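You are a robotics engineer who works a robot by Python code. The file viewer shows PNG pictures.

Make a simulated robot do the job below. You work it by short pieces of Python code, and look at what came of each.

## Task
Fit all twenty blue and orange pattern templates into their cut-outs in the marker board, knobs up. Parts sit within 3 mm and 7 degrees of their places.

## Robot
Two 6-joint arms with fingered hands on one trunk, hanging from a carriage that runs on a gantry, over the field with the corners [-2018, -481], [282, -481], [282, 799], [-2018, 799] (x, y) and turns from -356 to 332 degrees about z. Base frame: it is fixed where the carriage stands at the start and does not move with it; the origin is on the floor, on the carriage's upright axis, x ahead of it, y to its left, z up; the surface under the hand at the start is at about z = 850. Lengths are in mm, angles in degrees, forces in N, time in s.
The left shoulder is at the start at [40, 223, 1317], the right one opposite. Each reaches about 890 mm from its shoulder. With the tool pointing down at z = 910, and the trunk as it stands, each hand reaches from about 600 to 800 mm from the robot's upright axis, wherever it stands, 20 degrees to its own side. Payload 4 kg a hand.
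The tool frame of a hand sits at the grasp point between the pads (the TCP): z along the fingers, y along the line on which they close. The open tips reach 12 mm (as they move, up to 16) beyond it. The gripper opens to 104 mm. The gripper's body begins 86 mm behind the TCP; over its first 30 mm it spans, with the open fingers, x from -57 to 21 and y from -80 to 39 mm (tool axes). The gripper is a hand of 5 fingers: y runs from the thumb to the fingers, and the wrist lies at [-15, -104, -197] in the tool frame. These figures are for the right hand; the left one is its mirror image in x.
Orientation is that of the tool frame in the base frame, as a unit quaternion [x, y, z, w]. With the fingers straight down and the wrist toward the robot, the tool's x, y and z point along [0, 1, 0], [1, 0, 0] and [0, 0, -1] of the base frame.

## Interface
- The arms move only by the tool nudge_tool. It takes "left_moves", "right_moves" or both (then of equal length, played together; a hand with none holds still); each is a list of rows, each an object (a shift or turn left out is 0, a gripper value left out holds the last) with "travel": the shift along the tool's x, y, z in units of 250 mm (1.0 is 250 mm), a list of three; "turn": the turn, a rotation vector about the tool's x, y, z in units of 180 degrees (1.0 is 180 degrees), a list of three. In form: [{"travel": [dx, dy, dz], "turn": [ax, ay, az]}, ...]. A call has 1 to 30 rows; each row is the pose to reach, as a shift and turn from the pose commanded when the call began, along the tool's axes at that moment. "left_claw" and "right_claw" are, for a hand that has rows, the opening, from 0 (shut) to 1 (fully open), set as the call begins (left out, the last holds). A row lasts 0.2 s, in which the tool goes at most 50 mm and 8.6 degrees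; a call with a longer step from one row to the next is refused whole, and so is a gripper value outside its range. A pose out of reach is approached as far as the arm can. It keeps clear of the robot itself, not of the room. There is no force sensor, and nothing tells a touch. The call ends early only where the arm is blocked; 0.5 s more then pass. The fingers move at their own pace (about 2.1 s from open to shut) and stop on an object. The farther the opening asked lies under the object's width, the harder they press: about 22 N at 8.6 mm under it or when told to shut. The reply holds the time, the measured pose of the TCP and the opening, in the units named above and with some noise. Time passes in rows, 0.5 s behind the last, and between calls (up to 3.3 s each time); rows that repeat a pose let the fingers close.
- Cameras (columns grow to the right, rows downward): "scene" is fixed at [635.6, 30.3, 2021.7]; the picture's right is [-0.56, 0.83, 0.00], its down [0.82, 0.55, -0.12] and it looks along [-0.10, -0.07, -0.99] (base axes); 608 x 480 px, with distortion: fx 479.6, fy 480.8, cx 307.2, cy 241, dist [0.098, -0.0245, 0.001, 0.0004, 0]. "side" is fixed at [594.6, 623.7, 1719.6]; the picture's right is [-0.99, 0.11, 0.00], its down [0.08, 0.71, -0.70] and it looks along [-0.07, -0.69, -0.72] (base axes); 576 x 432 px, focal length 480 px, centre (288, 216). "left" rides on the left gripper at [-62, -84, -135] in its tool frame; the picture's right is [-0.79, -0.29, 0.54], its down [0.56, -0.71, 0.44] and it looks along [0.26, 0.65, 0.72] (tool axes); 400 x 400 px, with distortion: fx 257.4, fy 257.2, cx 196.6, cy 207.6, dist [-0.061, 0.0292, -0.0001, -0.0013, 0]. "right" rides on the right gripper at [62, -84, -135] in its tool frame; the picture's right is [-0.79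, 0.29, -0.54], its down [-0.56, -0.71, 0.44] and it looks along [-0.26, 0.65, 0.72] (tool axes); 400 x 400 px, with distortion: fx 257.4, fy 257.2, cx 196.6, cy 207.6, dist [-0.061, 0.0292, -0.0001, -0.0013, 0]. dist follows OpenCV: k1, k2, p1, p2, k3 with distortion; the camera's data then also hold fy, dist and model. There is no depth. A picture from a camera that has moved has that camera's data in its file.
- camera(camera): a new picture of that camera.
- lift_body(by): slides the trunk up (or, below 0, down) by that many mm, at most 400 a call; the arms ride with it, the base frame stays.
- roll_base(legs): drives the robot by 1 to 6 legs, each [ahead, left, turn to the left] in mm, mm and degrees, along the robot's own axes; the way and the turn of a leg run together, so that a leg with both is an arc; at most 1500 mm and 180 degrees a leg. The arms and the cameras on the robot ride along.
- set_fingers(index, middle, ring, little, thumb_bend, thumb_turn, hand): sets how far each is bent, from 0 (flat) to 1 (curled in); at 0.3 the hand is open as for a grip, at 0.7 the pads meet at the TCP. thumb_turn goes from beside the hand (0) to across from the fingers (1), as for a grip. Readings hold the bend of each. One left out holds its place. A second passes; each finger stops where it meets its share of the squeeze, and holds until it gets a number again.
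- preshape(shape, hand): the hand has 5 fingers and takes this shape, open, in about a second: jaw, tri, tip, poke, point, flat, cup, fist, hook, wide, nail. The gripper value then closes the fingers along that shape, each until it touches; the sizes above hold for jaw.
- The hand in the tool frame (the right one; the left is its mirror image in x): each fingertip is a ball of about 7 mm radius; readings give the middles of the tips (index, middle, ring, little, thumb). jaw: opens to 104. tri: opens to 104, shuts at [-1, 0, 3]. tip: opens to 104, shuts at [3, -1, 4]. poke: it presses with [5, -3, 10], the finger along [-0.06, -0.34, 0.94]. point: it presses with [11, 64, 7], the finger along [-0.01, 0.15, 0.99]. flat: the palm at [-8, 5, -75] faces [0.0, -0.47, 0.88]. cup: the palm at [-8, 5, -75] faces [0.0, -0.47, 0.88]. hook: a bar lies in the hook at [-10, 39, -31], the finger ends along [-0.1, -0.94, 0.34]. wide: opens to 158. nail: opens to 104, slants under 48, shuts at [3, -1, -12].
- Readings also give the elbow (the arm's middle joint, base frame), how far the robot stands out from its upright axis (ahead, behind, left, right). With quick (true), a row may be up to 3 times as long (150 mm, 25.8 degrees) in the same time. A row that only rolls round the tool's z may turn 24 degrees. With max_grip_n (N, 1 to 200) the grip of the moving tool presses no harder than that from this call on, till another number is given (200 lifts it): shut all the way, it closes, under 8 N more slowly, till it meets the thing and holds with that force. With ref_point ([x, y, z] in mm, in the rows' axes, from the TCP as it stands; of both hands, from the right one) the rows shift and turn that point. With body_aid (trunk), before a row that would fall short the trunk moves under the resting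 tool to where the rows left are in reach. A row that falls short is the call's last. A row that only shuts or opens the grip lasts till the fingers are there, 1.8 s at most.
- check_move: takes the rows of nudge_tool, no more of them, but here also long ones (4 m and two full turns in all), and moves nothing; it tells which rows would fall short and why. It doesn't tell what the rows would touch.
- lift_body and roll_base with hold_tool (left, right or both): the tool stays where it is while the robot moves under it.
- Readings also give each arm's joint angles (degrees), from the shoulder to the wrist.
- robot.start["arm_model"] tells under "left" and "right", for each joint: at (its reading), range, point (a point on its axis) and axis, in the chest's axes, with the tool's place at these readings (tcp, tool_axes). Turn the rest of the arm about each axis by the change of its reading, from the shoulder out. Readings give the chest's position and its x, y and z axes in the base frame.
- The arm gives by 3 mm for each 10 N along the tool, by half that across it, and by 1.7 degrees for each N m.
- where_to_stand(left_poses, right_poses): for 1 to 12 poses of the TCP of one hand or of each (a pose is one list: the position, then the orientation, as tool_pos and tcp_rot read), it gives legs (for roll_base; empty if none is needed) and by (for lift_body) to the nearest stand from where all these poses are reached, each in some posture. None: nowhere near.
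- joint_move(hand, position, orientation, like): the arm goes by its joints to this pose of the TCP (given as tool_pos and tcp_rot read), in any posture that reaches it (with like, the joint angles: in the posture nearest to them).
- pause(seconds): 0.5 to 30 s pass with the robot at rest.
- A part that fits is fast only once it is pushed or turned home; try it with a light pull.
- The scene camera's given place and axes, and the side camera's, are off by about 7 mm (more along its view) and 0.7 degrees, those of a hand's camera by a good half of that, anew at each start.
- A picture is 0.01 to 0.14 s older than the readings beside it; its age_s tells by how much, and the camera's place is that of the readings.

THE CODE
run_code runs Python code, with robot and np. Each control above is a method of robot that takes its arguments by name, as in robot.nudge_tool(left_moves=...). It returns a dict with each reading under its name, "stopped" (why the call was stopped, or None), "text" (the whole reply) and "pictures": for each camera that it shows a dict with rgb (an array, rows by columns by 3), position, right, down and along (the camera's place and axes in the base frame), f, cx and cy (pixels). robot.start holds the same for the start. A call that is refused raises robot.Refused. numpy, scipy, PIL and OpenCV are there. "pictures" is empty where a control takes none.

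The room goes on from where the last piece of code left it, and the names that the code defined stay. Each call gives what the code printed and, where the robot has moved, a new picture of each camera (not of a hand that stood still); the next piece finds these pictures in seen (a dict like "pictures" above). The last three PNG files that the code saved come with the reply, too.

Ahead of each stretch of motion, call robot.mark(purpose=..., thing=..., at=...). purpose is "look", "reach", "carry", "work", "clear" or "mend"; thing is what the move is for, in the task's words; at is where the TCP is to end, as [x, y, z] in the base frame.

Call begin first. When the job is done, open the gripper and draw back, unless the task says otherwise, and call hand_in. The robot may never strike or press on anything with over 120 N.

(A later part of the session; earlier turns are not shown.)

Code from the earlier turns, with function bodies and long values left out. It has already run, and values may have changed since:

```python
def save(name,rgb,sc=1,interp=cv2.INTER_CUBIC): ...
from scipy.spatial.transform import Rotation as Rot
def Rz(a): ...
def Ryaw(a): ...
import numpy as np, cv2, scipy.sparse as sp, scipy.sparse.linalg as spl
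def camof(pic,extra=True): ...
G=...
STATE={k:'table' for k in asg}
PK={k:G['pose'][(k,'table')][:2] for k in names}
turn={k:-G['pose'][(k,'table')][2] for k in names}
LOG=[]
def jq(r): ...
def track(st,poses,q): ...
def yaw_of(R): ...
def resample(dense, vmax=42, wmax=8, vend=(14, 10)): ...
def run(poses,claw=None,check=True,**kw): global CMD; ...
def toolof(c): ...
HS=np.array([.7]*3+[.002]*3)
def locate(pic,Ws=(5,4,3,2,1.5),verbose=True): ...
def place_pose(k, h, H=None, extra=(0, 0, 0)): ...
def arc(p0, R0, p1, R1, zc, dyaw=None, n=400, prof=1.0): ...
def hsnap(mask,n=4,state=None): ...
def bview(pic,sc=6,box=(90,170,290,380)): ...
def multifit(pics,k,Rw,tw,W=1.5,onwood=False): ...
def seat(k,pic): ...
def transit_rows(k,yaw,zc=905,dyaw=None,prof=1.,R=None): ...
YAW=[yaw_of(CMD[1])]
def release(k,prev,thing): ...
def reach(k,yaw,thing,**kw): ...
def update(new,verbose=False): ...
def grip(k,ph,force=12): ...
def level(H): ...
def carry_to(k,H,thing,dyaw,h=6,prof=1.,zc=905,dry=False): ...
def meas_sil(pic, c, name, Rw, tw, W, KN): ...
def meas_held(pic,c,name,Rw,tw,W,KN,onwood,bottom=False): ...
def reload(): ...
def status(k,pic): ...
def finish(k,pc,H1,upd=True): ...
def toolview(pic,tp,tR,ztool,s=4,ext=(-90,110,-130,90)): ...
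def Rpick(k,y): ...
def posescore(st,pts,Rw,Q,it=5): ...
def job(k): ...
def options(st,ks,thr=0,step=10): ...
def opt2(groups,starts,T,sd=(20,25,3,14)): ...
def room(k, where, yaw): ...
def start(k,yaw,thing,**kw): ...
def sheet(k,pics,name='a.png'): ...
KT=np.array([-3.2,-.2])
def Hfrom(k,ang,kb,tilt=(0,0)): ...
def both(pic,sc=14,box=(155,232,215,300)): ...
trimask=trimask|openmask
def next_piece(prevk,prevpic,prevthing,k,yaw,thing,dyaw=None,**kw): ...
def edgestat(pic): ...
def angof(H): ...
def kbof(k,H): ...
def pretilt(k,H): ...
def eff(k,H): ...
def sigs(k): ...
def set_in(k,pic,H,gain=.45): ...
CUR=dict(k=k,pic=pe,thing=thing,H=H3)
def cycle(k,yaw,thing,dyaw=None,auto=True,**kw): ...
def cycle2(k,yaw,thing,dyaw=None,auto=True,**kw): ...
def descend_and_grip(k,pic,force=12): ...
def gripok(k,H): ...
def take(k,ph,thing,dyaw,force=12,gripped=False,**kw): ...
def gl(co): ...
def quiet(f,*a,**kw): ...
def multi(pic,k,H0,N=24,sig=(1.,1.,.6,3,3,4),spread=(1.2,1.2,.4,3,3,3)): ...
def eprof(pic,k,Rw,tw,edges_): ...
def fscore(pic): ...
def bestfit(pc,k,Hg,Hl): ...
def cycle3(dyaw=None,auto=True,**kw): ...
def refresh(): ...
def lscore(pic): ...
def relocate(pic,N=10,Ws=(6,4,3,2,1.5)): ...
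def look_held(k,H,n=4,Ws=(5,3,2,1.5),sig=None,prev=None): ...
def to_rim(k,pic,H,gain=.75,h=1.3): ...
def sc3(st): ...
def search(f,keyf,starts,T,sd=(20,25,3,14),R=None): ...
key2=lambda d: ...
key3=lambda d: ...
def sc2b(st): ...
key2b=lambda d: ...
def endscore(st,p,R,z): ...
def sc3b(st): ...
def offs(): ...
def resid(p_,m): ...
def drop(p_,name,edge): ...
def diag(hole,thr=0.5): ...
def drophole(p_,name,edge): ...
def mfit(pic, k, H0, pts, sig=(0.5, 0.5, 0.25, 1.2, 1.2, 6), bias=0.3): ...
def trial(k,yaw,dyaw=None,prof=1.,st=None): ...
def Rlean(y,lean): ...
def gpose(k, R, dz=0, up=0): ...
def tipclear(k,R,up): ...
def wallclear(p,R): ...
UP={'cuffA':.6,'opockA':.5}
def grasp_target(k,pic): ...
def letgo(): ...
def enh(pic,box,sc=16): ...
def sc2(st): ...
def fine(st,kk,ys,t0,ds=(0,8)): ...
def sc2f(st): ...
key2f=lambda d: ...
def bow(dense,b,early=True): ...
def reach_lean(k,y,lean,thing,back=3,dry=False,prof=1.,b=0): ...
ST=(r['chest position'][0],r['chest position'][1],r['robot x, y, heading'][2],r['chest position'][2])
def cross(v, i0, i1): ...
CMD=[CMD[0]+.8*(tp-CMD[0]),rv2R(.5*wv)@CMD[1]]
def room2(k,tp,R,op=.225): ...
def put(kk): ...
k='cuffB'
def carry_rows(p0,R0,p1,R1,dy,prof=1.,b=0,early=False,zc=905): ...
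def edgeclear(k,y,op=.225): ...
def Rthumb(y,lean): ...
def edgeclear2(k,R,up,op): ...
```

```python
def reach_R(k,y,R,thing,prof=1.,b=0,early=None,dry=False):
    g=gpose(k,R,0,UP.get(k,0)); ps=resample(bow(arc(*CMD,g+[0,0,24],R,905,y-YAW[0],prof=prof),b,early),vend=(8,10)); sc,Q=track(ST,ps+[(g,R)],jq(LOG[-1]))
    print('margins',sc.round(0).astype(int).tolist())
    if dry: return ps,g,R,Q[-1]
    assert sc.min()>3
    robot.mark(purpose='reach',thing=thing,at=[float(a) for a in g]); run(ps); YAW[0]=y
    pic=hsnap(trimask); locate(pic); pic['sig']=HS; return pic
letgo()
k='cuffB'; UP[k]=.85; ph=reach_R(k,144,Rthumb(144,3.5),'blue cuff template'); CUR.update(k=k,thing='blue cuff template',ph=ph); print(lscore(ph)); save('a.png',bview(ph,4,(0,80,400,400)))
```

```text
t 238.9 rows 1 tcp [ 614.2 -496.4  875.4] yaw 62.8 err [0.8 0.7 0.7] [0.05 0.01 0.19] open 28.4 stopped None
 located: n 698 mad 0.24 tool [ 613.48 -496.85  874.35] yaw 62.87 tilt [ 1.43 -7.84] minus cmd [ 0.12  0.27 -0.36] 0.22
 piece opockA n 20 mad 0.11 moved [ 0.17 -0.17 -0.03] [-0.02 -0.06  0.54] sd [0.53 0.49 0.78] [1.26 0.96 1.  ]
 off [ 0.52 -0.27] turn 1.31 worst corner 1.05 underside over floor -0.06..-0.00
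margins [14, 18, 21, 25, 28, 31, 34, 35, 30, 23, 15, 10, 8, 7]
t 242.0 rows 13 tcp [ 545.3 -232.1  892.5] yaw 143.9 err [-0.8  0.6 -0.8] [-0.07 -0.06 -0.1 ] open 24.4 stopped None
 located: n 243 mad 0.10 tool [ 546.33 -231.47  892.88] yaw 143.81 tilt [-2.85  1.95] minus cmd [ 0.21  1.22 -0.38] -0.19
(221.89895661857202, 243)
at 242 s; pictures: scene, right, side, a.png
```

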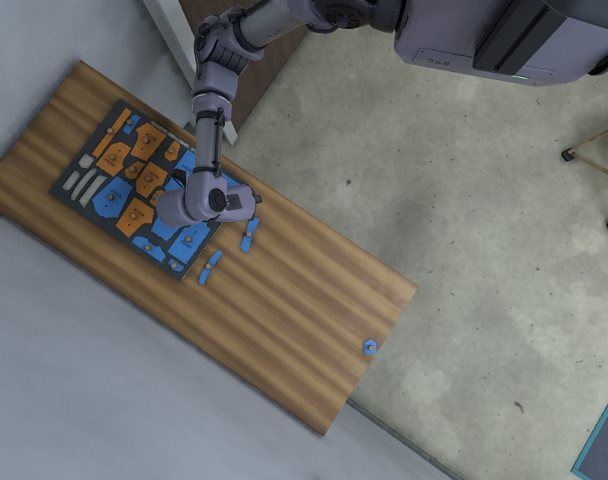

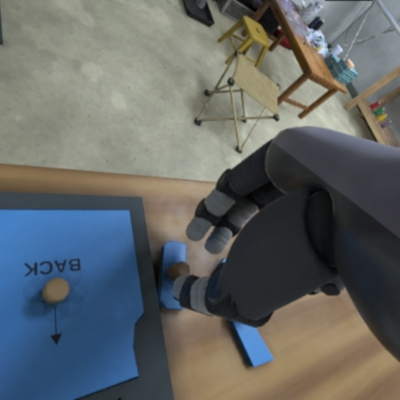

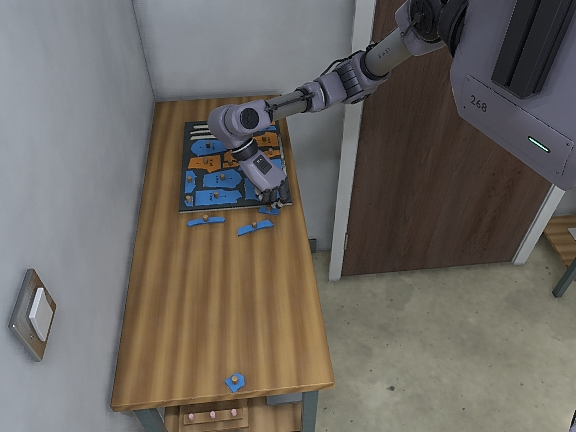

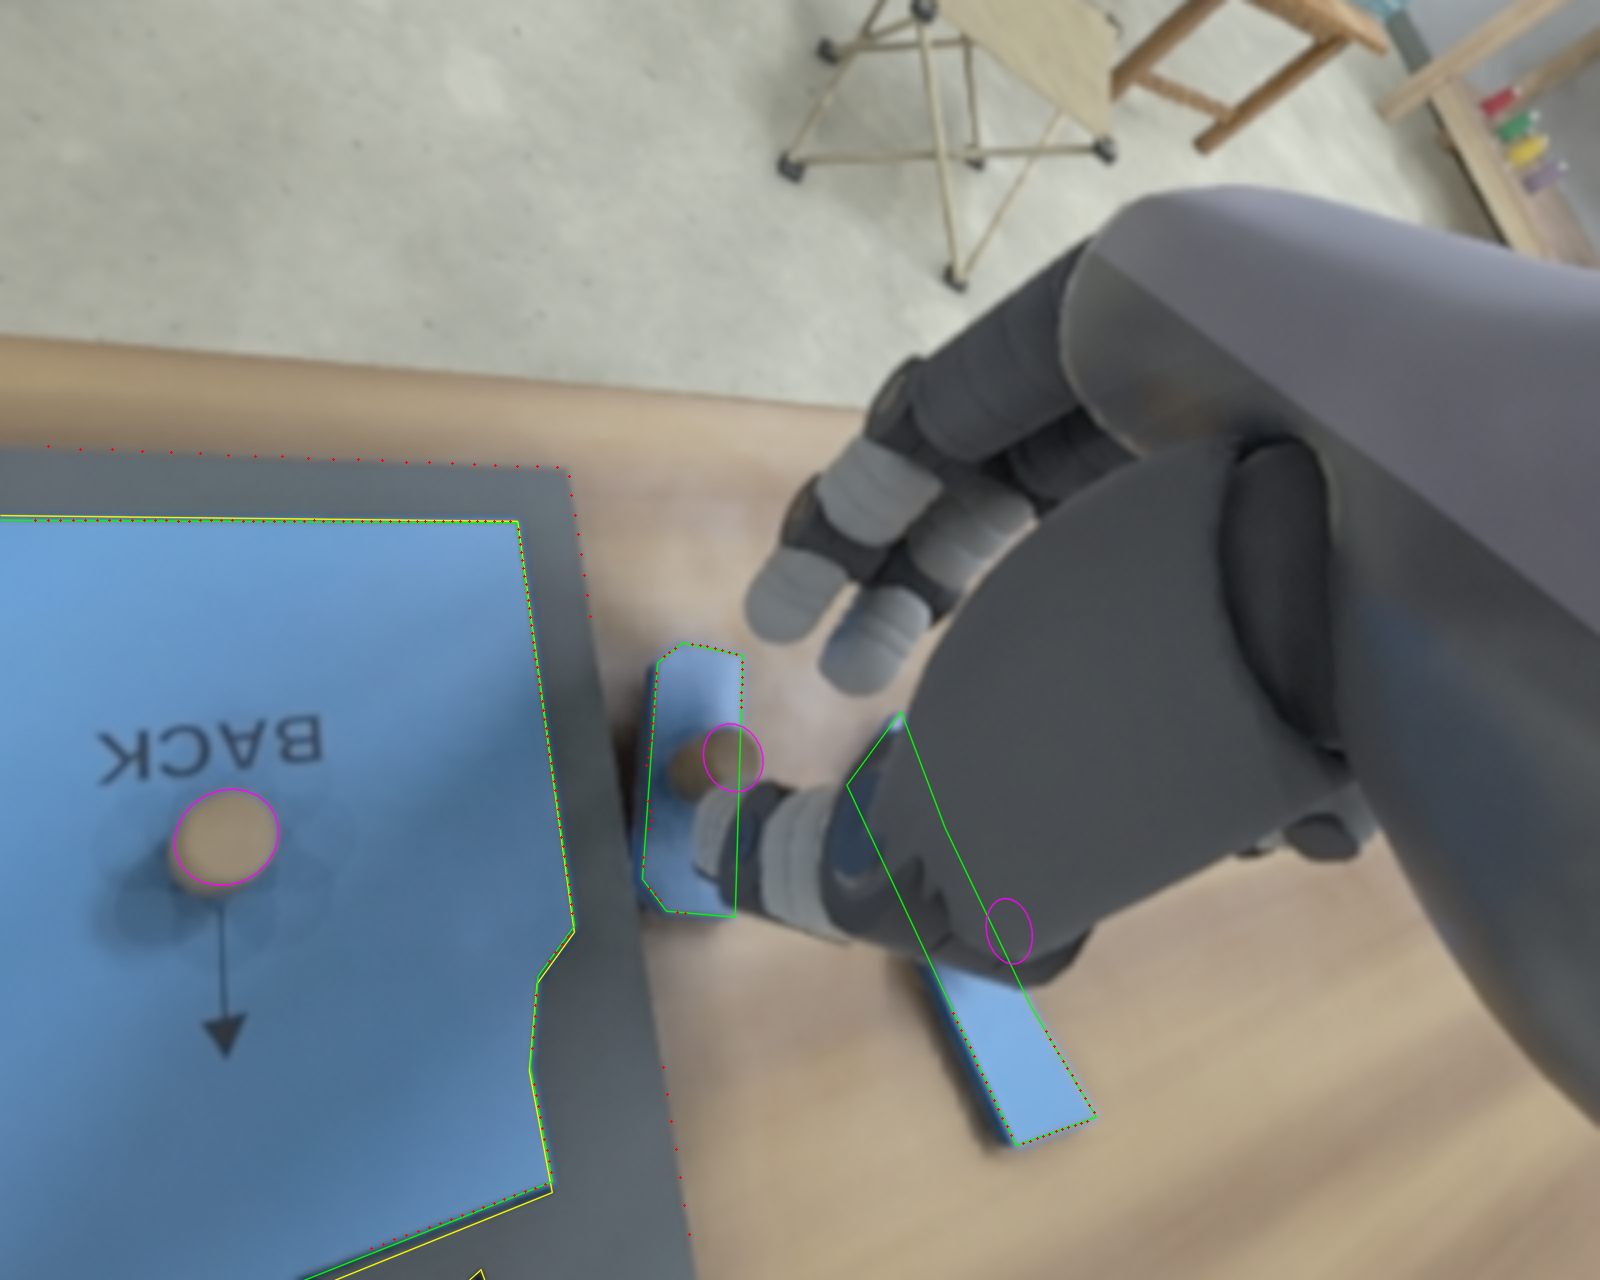

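```python
update([ph]); NARROW={'cuffB':(.165,np.array([0,.5,0]))}
def descend_and_grip(k,pic,force=12):
    op,sh=NARROW.get(k,(None,0)); tg=grasp_target(k,pic); tp,_=toolof(camof(pic)); tg=tg+.35*(tp-CMD[0])+sh; R=CMD[1]
    run([(tg+[0,0,11],R),(tg+[0,0,3],R),(tg,R)],claw=op,check=False)
    r=run([tuple(CMD)]*2,claw=0,check=False,max_grip_n=force); print(np.array(r['right_fingertips'])[[0,1,4]].tolist())
    STATE[k]=None; return r
take.pg,take.H=grip(k,ph,12); print(gripok(k,take.H)); edgestat(take.pg); save('a.png',both(take.pg,9,(150,220,235,320)))
```

```text
t 243.0 rows 3 tcp [ 545.7 -233.1  870. ] yaw 143.9 err [-0.3 -0.1  0.5] [-0.07 -0.06 -0.1 ] open 19.1 stopped None
t 244.3 rows 2 tcp [ 545.6 -233.1  869.9] yaw 143.9 err [-0.4 -0.1  0.4] [-0.07 -0.06 -0.1 ] open 5.4 stopped None
[[5.8, 5.1, 2.8], [-9.4, 9.7, 4.3], [0.9, -10.4, 1.7]]
 located: n 206 mad 0.08 tool [ 545.45 -232.97  869.21] yaw 143.76 tilt [-2.77  1.99] minus cmd [-0.53 -0.   -0.28] -0.24
 piece cuffB n 17 mad 0.18 moved [-0.31  0.74 -0.  ] [-0.1   0.07 -5.75] sd [0.23 0.69 0.25] [0.69 0.69 1.87]
 knob base in tool [-4.2   0.69 13.28] tilt in tool [-0.15 -3.42] turn in tool 15.62
True
   {0: [3.7, (0, 3, 0.42)], 1: [1.6, (0, 8, -0.04)], 2: [0.0, (0, 3, 0.09)], 5: [3.5, (0, 3, 0.56)]}
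at 244 s; pictures: scene, right, side, a.png
```

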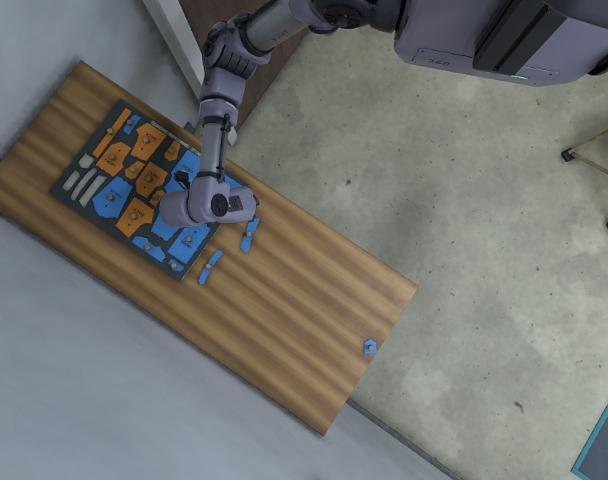

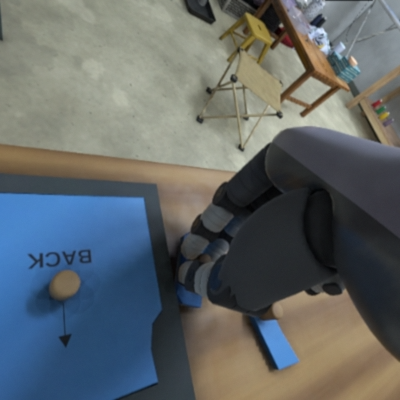

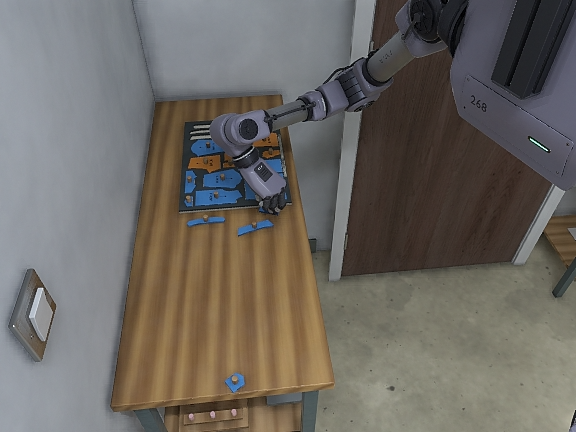

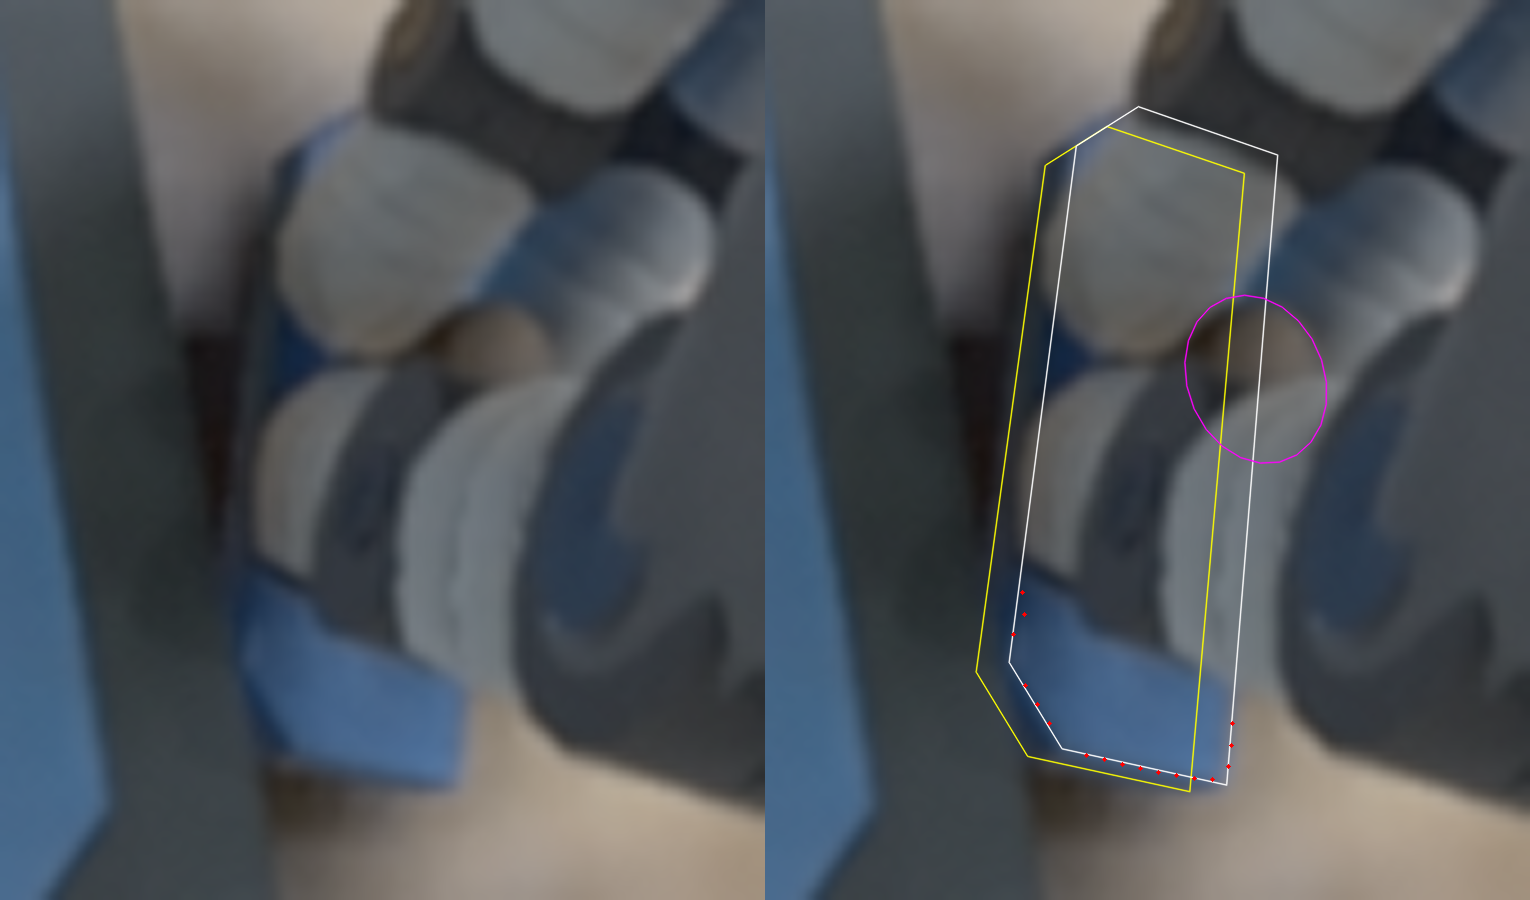

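```python
def carry_to(k,H,thing,dyaw,h=6,prof=1.,zc=905,dry=False,b=0,early=None):
    pp,pR=place_pose(k,G['hd']+h,H); ps=carry_rows(*CMD,pp,pR,dyaw,prof,b,early,zc)
    sc,Q=track(ST,ps+[(pp-[0,0,G['hd']+h],pR)],jq(LOG[-1])); print('rows',len(ps),'margins',sc.round(0).astype(int).tolist(),'end',Q[-1].round(0),'yaw %.1f'%yaw_of(pR))
    if dry: return ps
    assert sc.min()>1
    robot.mark(purpose='carry',thing=thing,at=[float(a) for a in pp-[0,0,G['hd']+h]])
    r=run(ps); print(np.array(r['right_fingertips'])[[0,1,4]].tolist())
    y=YAW[0]+dyaw; YAW[0]=y+(yaw_of(pR)-y+180)%360-180
H=Hfrom(k,angof(level(take.H))-1,(-4.1,.3,13.25),(-.4,-2))
carry_to(k,H,'blue cuff template',turn[k]+6.7,prof=1.1,b=30)
pc,H1=look_held(k,H,10,sig=(.5,.5,.3,2,2.5,4)); CUR.update(pic=pc,H=H1); edgestat(pc); save('a.png',both(pc,9,(150,220,235,320))); save('b.png',bview(pc,3.6,(0,100,400,400)))
```

```text
rows 24 margins [8, 10, 16, 22, 27, 32, 34, 33, 32, 30, 29, 28, 27, 27, 26, 25, 25, 23, 21, 20, 20, 20, 18, 16, 14] end [  1.  58.  48.  65. -35.  -0.] yaw -14.6
t 249.6 rows 24 tcp [ 722.1 -601.6  885.4] yaw -14.5 err [-0.7  1.4  0.3] [ 0.29 -0.13  0.14] open 4.0 stopped None
[[5.8, 3.9, 3.9], [-9.4, 9.7, 4.3], [-0.5, -9.0, 2.5]]
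 located: n 188 mad 0.08 tool [ 722.3  -601.4   885.09] yaw -14.60 tilt [ 1.91 -0.36] minus cmd [-0.55  1.57  0.01] 0.02
 piece cuffB n 36 mad 0.65 moved [ 0.17 -0.24  0.05] [-0.27 -0.4   1.68] sd [0.31 0.35 0.29] [1.63 1.92 1.36]
 knob base in tool [-4.32  0.59 13.19] tilt in tool [-0.25 -2.45] turn in tool 16.30
 off [-0.24  1.34] turn 1.70 worst corner 2.11 underside over floor 10.03..10.49
   {0: [3.8, (0, 1, 0.46), (1, 4, 0.72)], 1: [1.7, (0, 5, -0.45), (1, 4, 0.07)], 2: [0.0, (0, 2, 0.03)], 5: [3.4, (1, 20, 0.45)]}
at 250 s; pictures: scene, right, side, a.png, b.png
```

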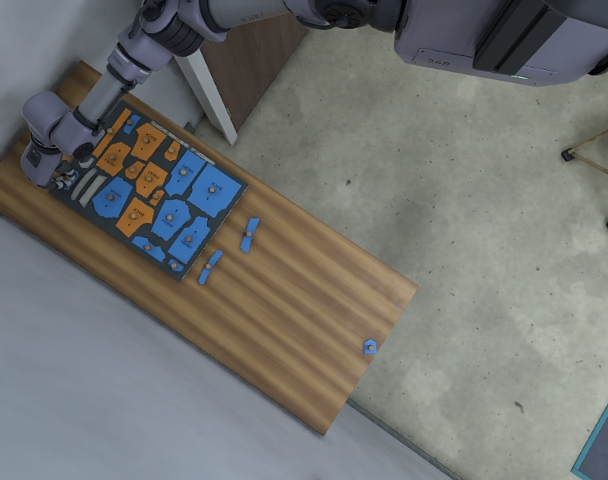

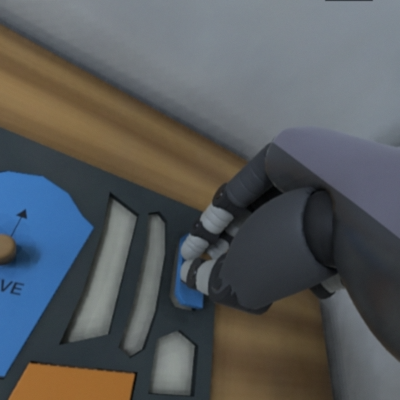

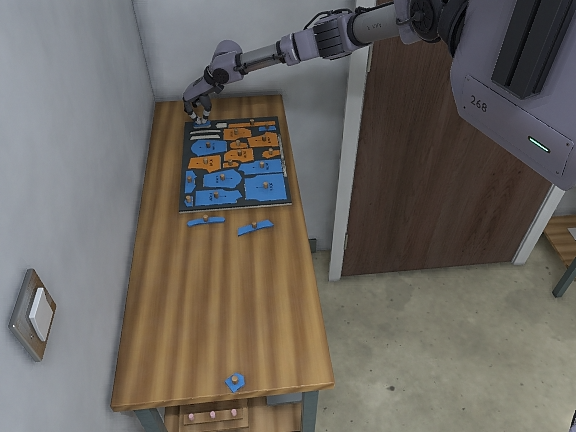

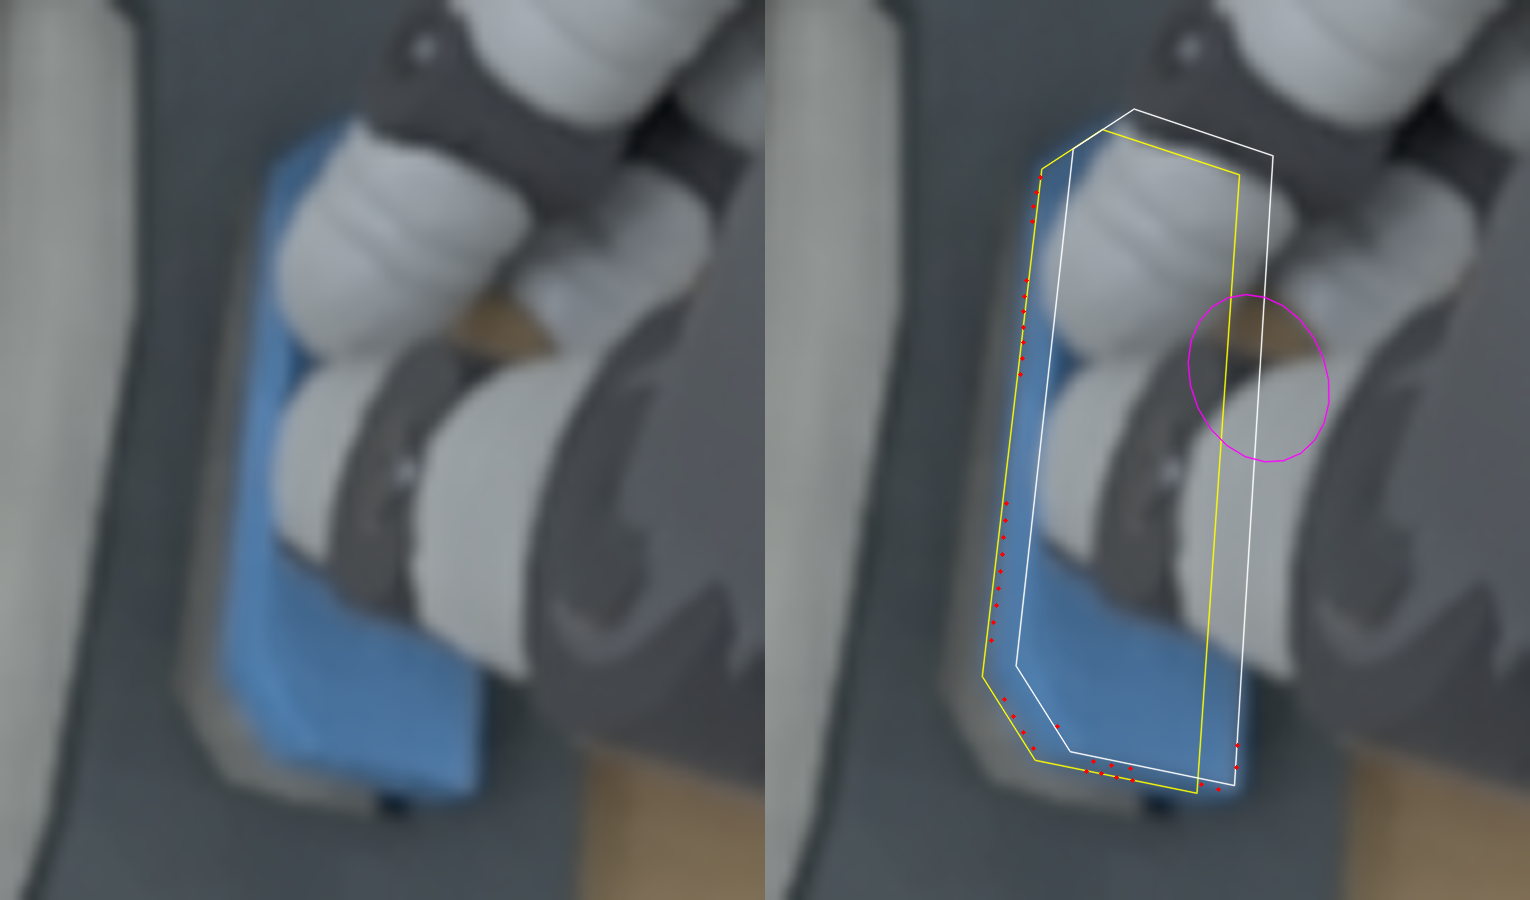

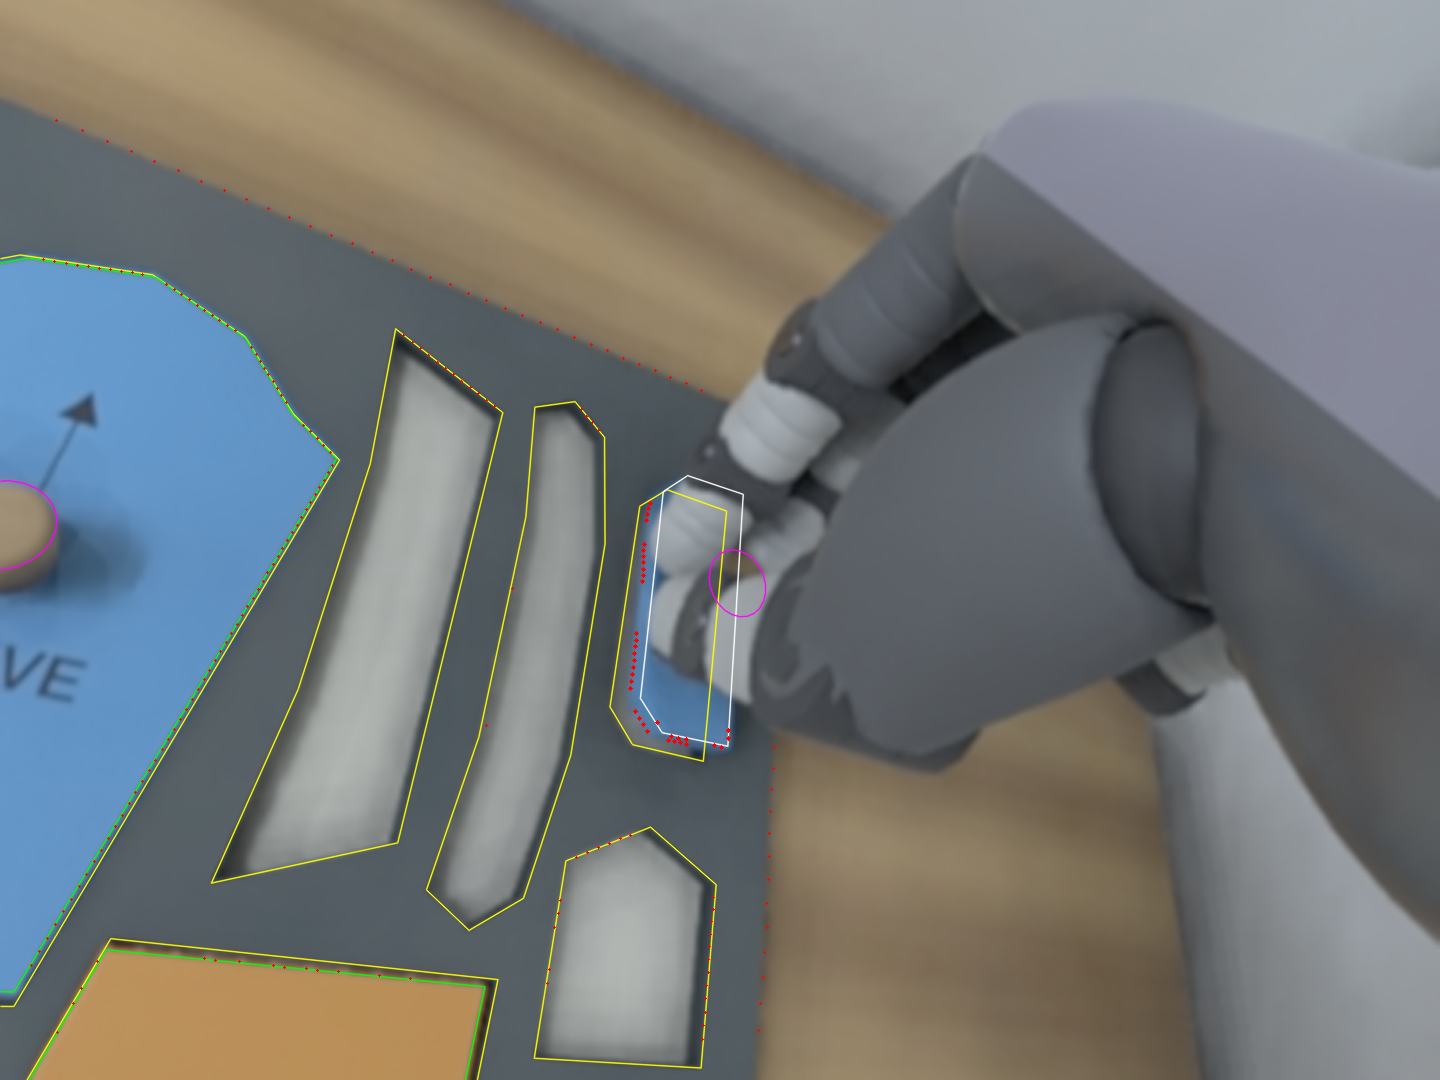

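```python
a=pc['img']; chb=a[...,2]-a[...,0]; pts=[]
for y_ in (242,246,256,260,266,272,280,286,292):
    xc=180.3+(y_-238.5)*(173.6-180.3)/(294.5-238.5); x0=int(round(xc)); pts.append((5,0,(cross(chb[y_],x0-3,x0+2),y_)))
for y_ in (298,301,304): pts.append((2,5,(cross(chb[y_],199,207),y_)))
for x_ in (184,188,192): pts.append((1,0,(x_,cross(chb[:,x_],301,311))))
for y_ in (298,301): pts.append((0,0,(cross(chb[y_],172+(y_-298)//2,180+(y_-298)//2),y_)))
for x_ in (183,185): pts.append((4,2.5,(x_,cross(chb[:,x_],231,239))))
print([(e,np.round(u_,1).tolist()) for e,z,u_ in pts])
for tl in (-3.4,-1):
    H1=mfit(pc,k,Hfrom(k,15.5,(-4.2,.6,13.25),(-.3,tl)),pts,sig=(.6,.6,.3,1.5,2.5,6),bias=.45)
save('a.png',both(pc,9,(150,220,235,320)))
```

```text
[(5, [178.8, 242.0]), (5, [178.0, 246.0]), (5, [177.7, 256.0]), (5, [177.4, 260.0]), (5, [176.7, 266.0]), (5, [176.1, 272.0]), (5, [175.3, 280.0]), (5, [174.8, 286.0]), (5, [174.2, 292.0]), (2, [202.5, 298.0]), (2, [202.5, 301.0]), (2, [202.3, 304.0]), (1, [184.0, 304.5]), (1, [188.0, 305.5]), (1, [192.0, 306.7]), (0, [176.3, 298.0]), (0, [178.0, 301.0]), (4, [183.0, 235.6]), (4, [185.0, 233.5])]
res [ 0.07  0.53 -0.14 -0.29 -0.13 -0.07 -0.09 -0.16 -0.15 -0.25 -0.19 -0.18
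 -0.27 -0.03  0.32 -0.18  0.01 -0.31  0.27] sd [0.14 0.14 0.28 1.03 1.33 0.7 ]
 knob base in tool [-4.26  1.01 13.33] tilt in tool [-2.81 -1.19] turn in tool 17.28
 off [0.12 1.54] turn 2.67 worst corner 2.76 underside over floor 9.64..10.60
res [ 0.05  0.5  -0.15 -0.31 -0.14 -0.08 -0.09 -0.17 -0.15 -0.23 -0.18 -0.18
 -0.24 -0.03  0.29 -0.12  0.05 -0.28  0.33] sd [0.14 0.14 0.28 1.02 1.29 0.68]
 knob base in tool [-4.23  1.   13.3 ] tilt in tool [-3.02 -0.5 ] turn in tool 17.00
 off [0.07 1.6 ] turn 2.40 worst corner 2.69 underside over floor 9.41..10.85
at 250 s; pictures: a.png
```

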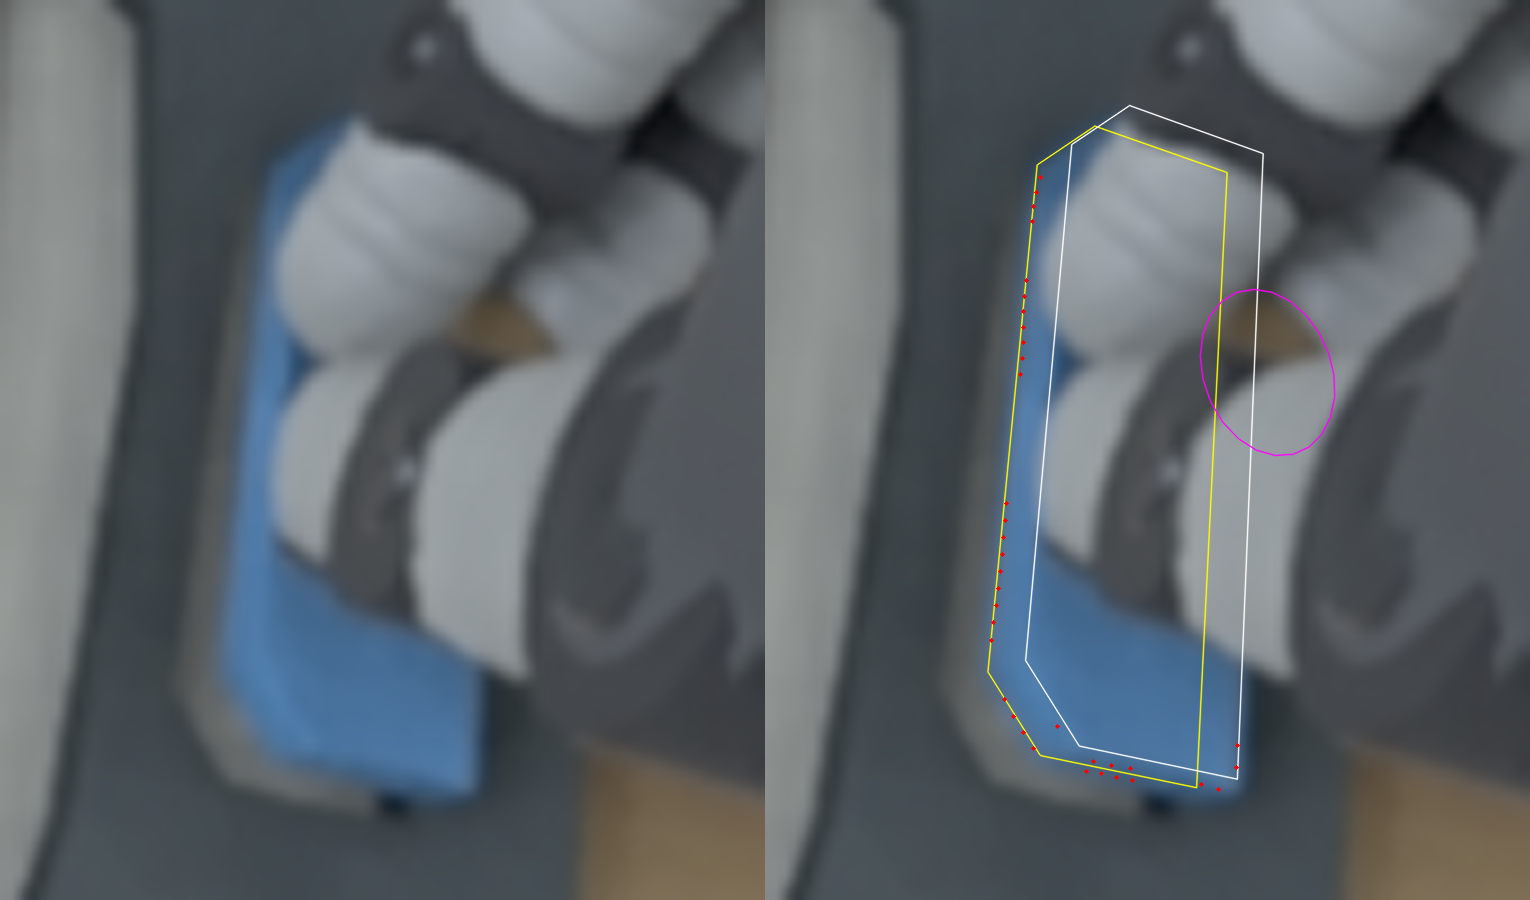

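```python
H1=Hfrom(k,17.0,(-4.27,.9,13.25),(-2,-1.3)); pe,H=set_in(k,pc,H1,gain=.45); CUR.update(k=k,pic=pe,H=H); edgestat(pe); save('a.png',both(pe,9,(150,220,235,320)))
```

```text
t 250.6 rows 4 tcp [ 722.5 -601.4  876. ] yaw -17.1 err [-0.2  1.6  1.6] [ 0.28 -0.04 -0.08] open 4.0 stopped None
 located: n 211 mad 0.09 tool [ 722.72 -602.12  875.14] yaw -17.18 tilt [1.74 1.57] minus cmd [0.04 0.87 0.69] -0.15
 piece cuffB n 25 mad 0.09 moved [-0.18  0.14 -0.09] [ 0.73 -0.06 -0.78] sd [0.17 0.28 0.37] [1.2  1.31 0.9 ]
 knob base in tool [-4.07  0.66 13.34] tilt in tool [-2.72 -1.14] turn in tool 16.19
 off [0.14 0.49] turn -0.94 worst corner 0.91 underside over floor 0.12..0.46
   {0: [1.4, (0, 3, -0.11), (1, 3, 0.27)], 1: [0.5, (0, 8, -0.01), (1, 1, -0.11)], 2: [0.0, (0, 3, 0.0)], 5: [1.4, (0, 3, 0.04), (1, 4, -0.06)]}
at 251 s; pictures: scene, right, side, a.png
```

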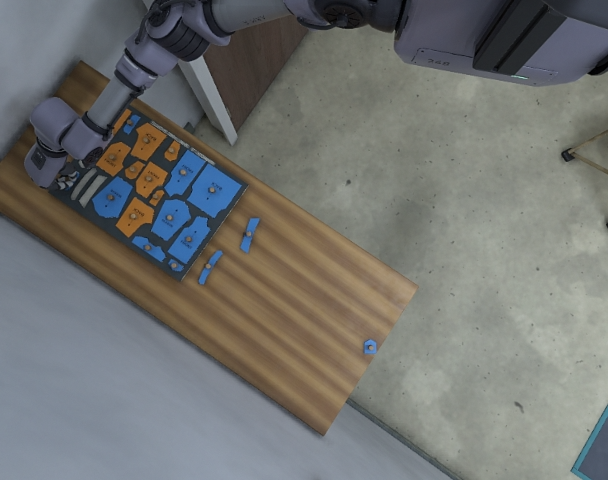

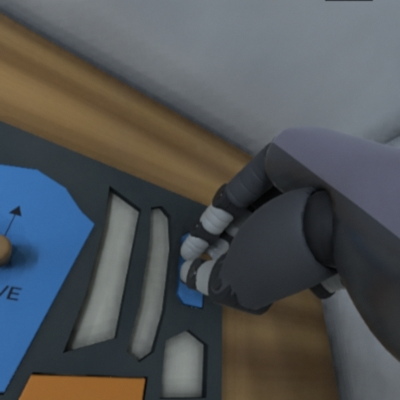

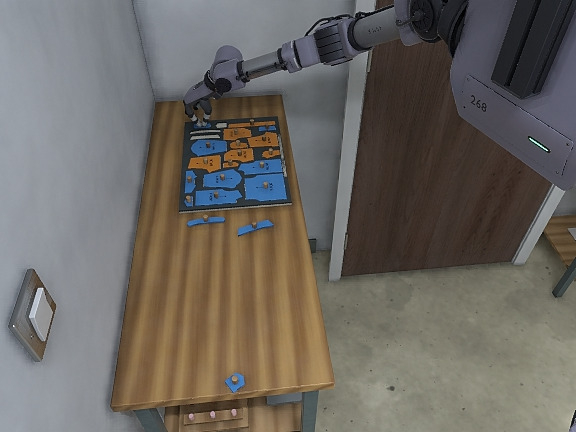

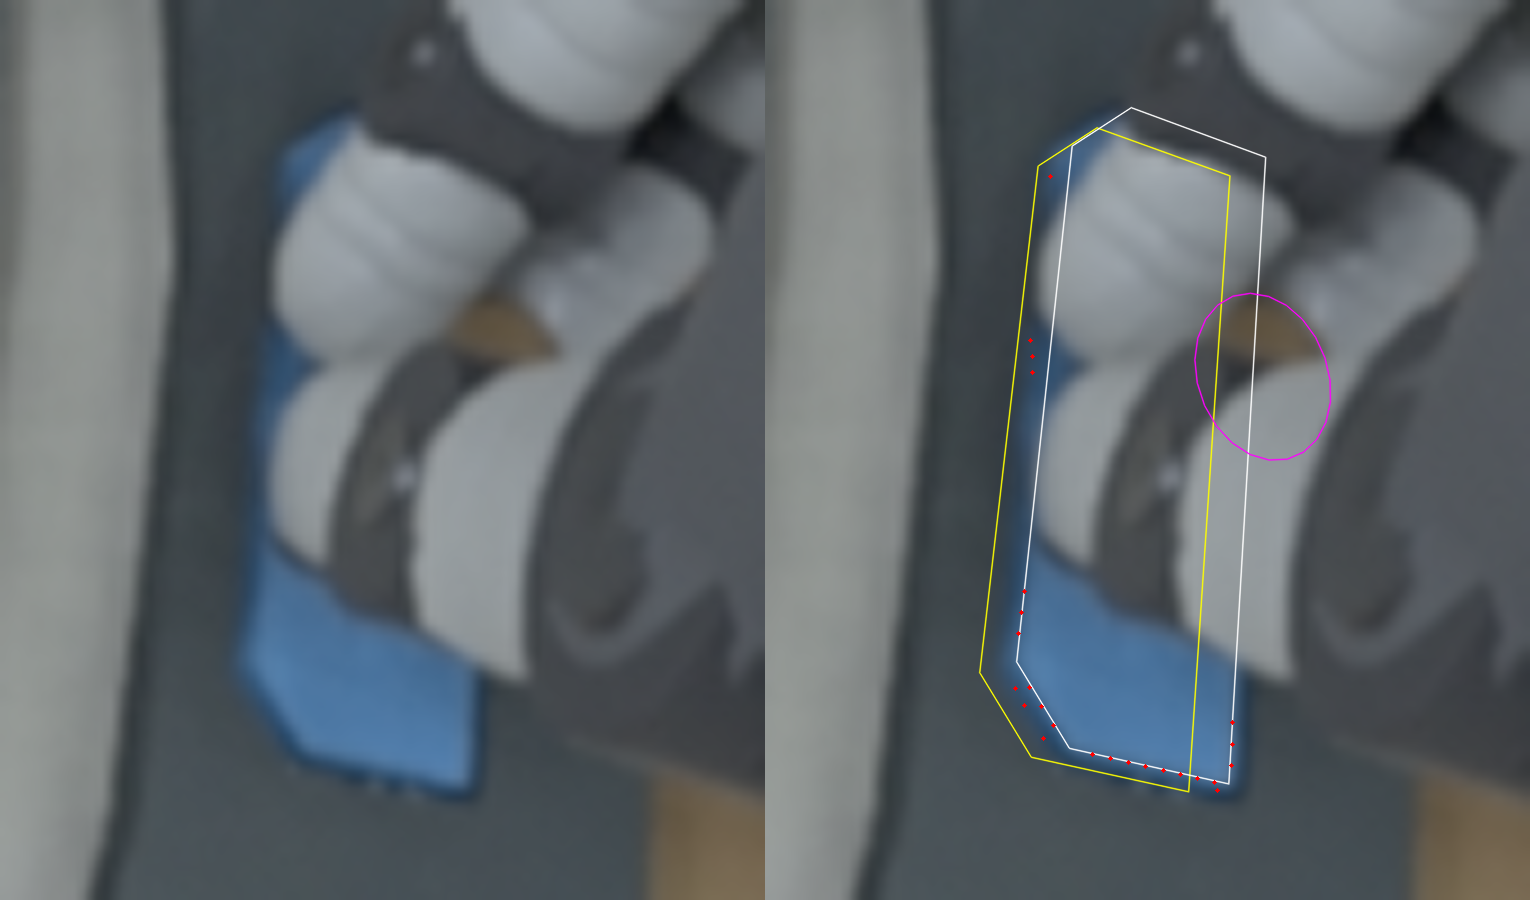

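```python
dl=np.array([-.1,.5,0]); CMD[0]=CMD[0]+dl
k='stand'
ps=transit_rows(k,-5); print(track(ST,ps,jq(LOG[-1]))[0].round(0)); trial(k,-5,turn[k]+2); trial(k,-5,turn[k]+8)
letgo(); ph=start(k,-5,'blue collar stand template'); CUR.update(k=k,thing='blue collar stand template',ph=ph)
take.pg,take.H=grip(k,ph,12); print(gripok(k,take.H)); edgestat(take.pg); sheet(k,[ph,take.pg])
```

```text
[18. 21. 21. 23. 26. 31. 36. 39. 40. 41. 41. 41. 41.]
stand -5 reach 18 carry [40, 41, 41, 40, 37, 29, 22, 16, 12, 12, 14, 16] [-14.  64.  62.  73. -28.   0.] room 42.7 42.6
stand -5 reach 18 carry [40, 41, 41, 40, 35, 27, 20, 14, 11, 12, 17, 19] [-12.  64.  58.  84. -31. -16.] room 42.7 43.4
t 252.1 rows 1 tcp [ 722.3 -601.3  875.6] yaw -17.1 err [-0.3  1.2  1.2] [ 0.18 -0.11 -0.08] open 22.2 stopped None
 located: n 204 mad 0.08 tool [ 722.52 -601.98  874.7 ] yaw -17.14 tilt [1.77 1.5 ] minus cmd [-0.07  0.52  0.25] -0.11
 piece cuffB n 19 mad 0.10 moved [ 0.    0.04 -0.03] [-0.05  0.2   0.64] sd [1.   0.51 0.87] [1.49 1.42 1.25]
 off [0.09 0.52] turn -0.30 worst corner 0.66 underside over floor -0.12..0.07
room 42.7 4.2
path margin 18
t 255.2 rows 13 tcp [ 708.4 -207.7  893.5] yaw -4.9 err [1.2 0.6 1.1] [-0.16  0.01  0.06] open 22.5 stopped None
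 located: n 257 mad 0.24 tool [ 707.15 -208.82  892.19] yaw -4.91 tilt [-0.26 -0.09] minus cmd [-0.02 -0.55 -0.23] 0.09
t 256.0 rows 3 tcp [ 707.4 -207.2  867.7] yaw -4.9 err [ 0.3  0.7 -0.9] [-0.16  0.01  0.06] open 22.5 stopped None
t 257.5 rows 2 tcp [ 707.6 -207.5  868.2] yaw -4.9 err [ 0.5  0.4 -0.4] [-0.16  0.01  0.06] open 3.8 stopped None
[[6.4, 5.1, 3.6], [-9.4, 10.2, 4.6], [0.5, -7.5, 2.4]]
 located: n 161 mad 0.14 tool [ 706.97 -208.51  868.24] yaw -4.89 tilt [0.01 0.04] minus cmd [-0.11 -0.61 -0.37] 0.11
 piece stand n 35 mad 0.11 moved [ 1.79 -0.07  0.02] [-0.06  0.03 -6.31] sd [0.11 0.35 0.25] [0.64 0.64 0.54]
 knob base in tool [-2.83  1.71 12.3 ] tilt in tool [0.01 0.02] turn in tool 1.87
True
   {1: [2.8, (0, 14, -0.06)], 2: [3.7, (0, 4, 0.03)], 3: [0.0, (0, 4, -0.0)], 4: [0.0, (0, 13, 0.0)]}
at 258 s; pictures: scene, right, side, a.png
```

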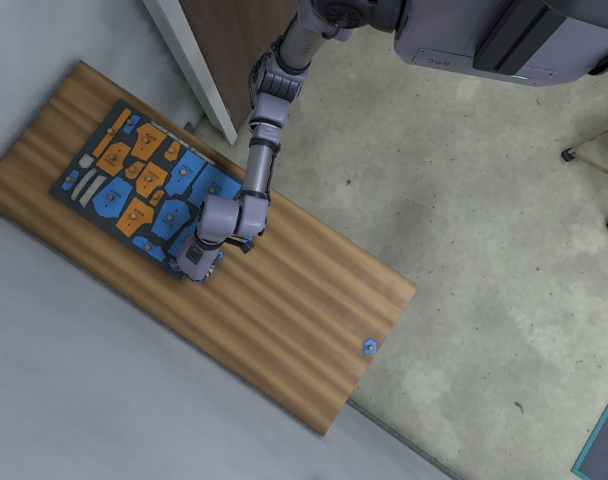

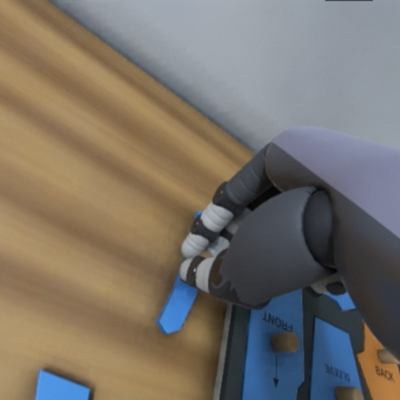

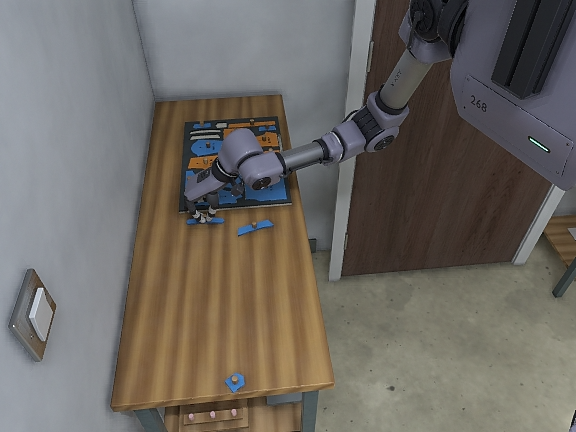

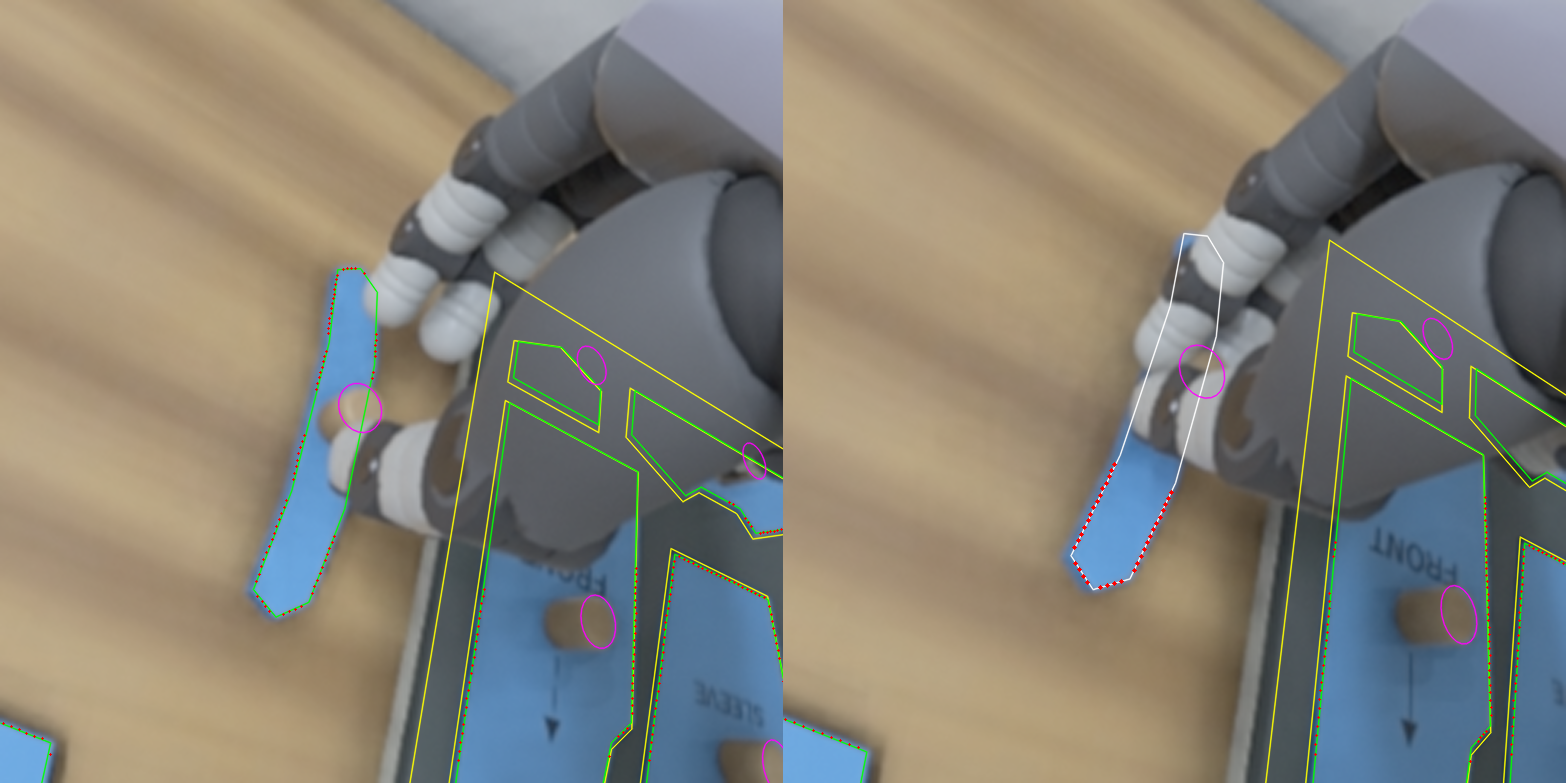

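```python
H=Hfrom(k,angof(level(take.H))-1,kbof(k,take.H)+[-.2,0,.1],(-.5,1.3))
carry_to(k,H,'blue collar stand template',turn[k]+7,b=20)
pc,H1=look_held(k,H,10,sig=(.5,.5,.3,2,2,4)); CUR.update(pic=pc,H=H1); edgestat(pc); save('a.png',both(pc,7,(140,200,245,345)))
```

```text
rows 13 margins [40, 41, 41, 40, 38, 34, 27, 21, 15, 12, 11, 13, 15, 16] end [-12.  63.  58.  83. -28. -16.] yaw -0.9
t 260.6 rows 13 tcp [ 710.1 -576.7  885.3] yaw -0.6 err [0.5 0.8 1.1] [ 0.02 -0.16  0.22] open 3.4 stopped None
[[5.2, 4.5, 1.6], [-9.4, 10.2, 4.6], [0.5, -7.5, 2.4]]
 located: n 315 mad 0.12 tool [ 709.27 -577.26  884.81] yaw -0.65 tilt [-1.37  0.39] minus cmd [-0.37  0.23  0.64] 0.21
 piece stand n 39 mad 0.12 moved [ 0.01 -0.23  0.01] [-0.76 -1.01  0.11] sd [0.14 0.38 0.29] [1.3  1.47 0.75]
 knob base in tool [-3.38  1.89 12.4 ] tilt in tool [0.25 0.28] turn in tool 0.99
 off [-0.07 -0.14] turn 0.34 worst corner 0.43 underside over floor 9.94..11.71
   {0: [3.0, (1, 3, 0.44)], 1: [2.7, (1, 10, 0.33)], 2: [3.7, (0, 4, -0.05), (1, 5, 0.06)], 3: [0.0, (0, 4, -0.0)], 4: [0.0, (0, 13, 0.05)]}
at 261 s; pictures: scene, right, side, a.png
```

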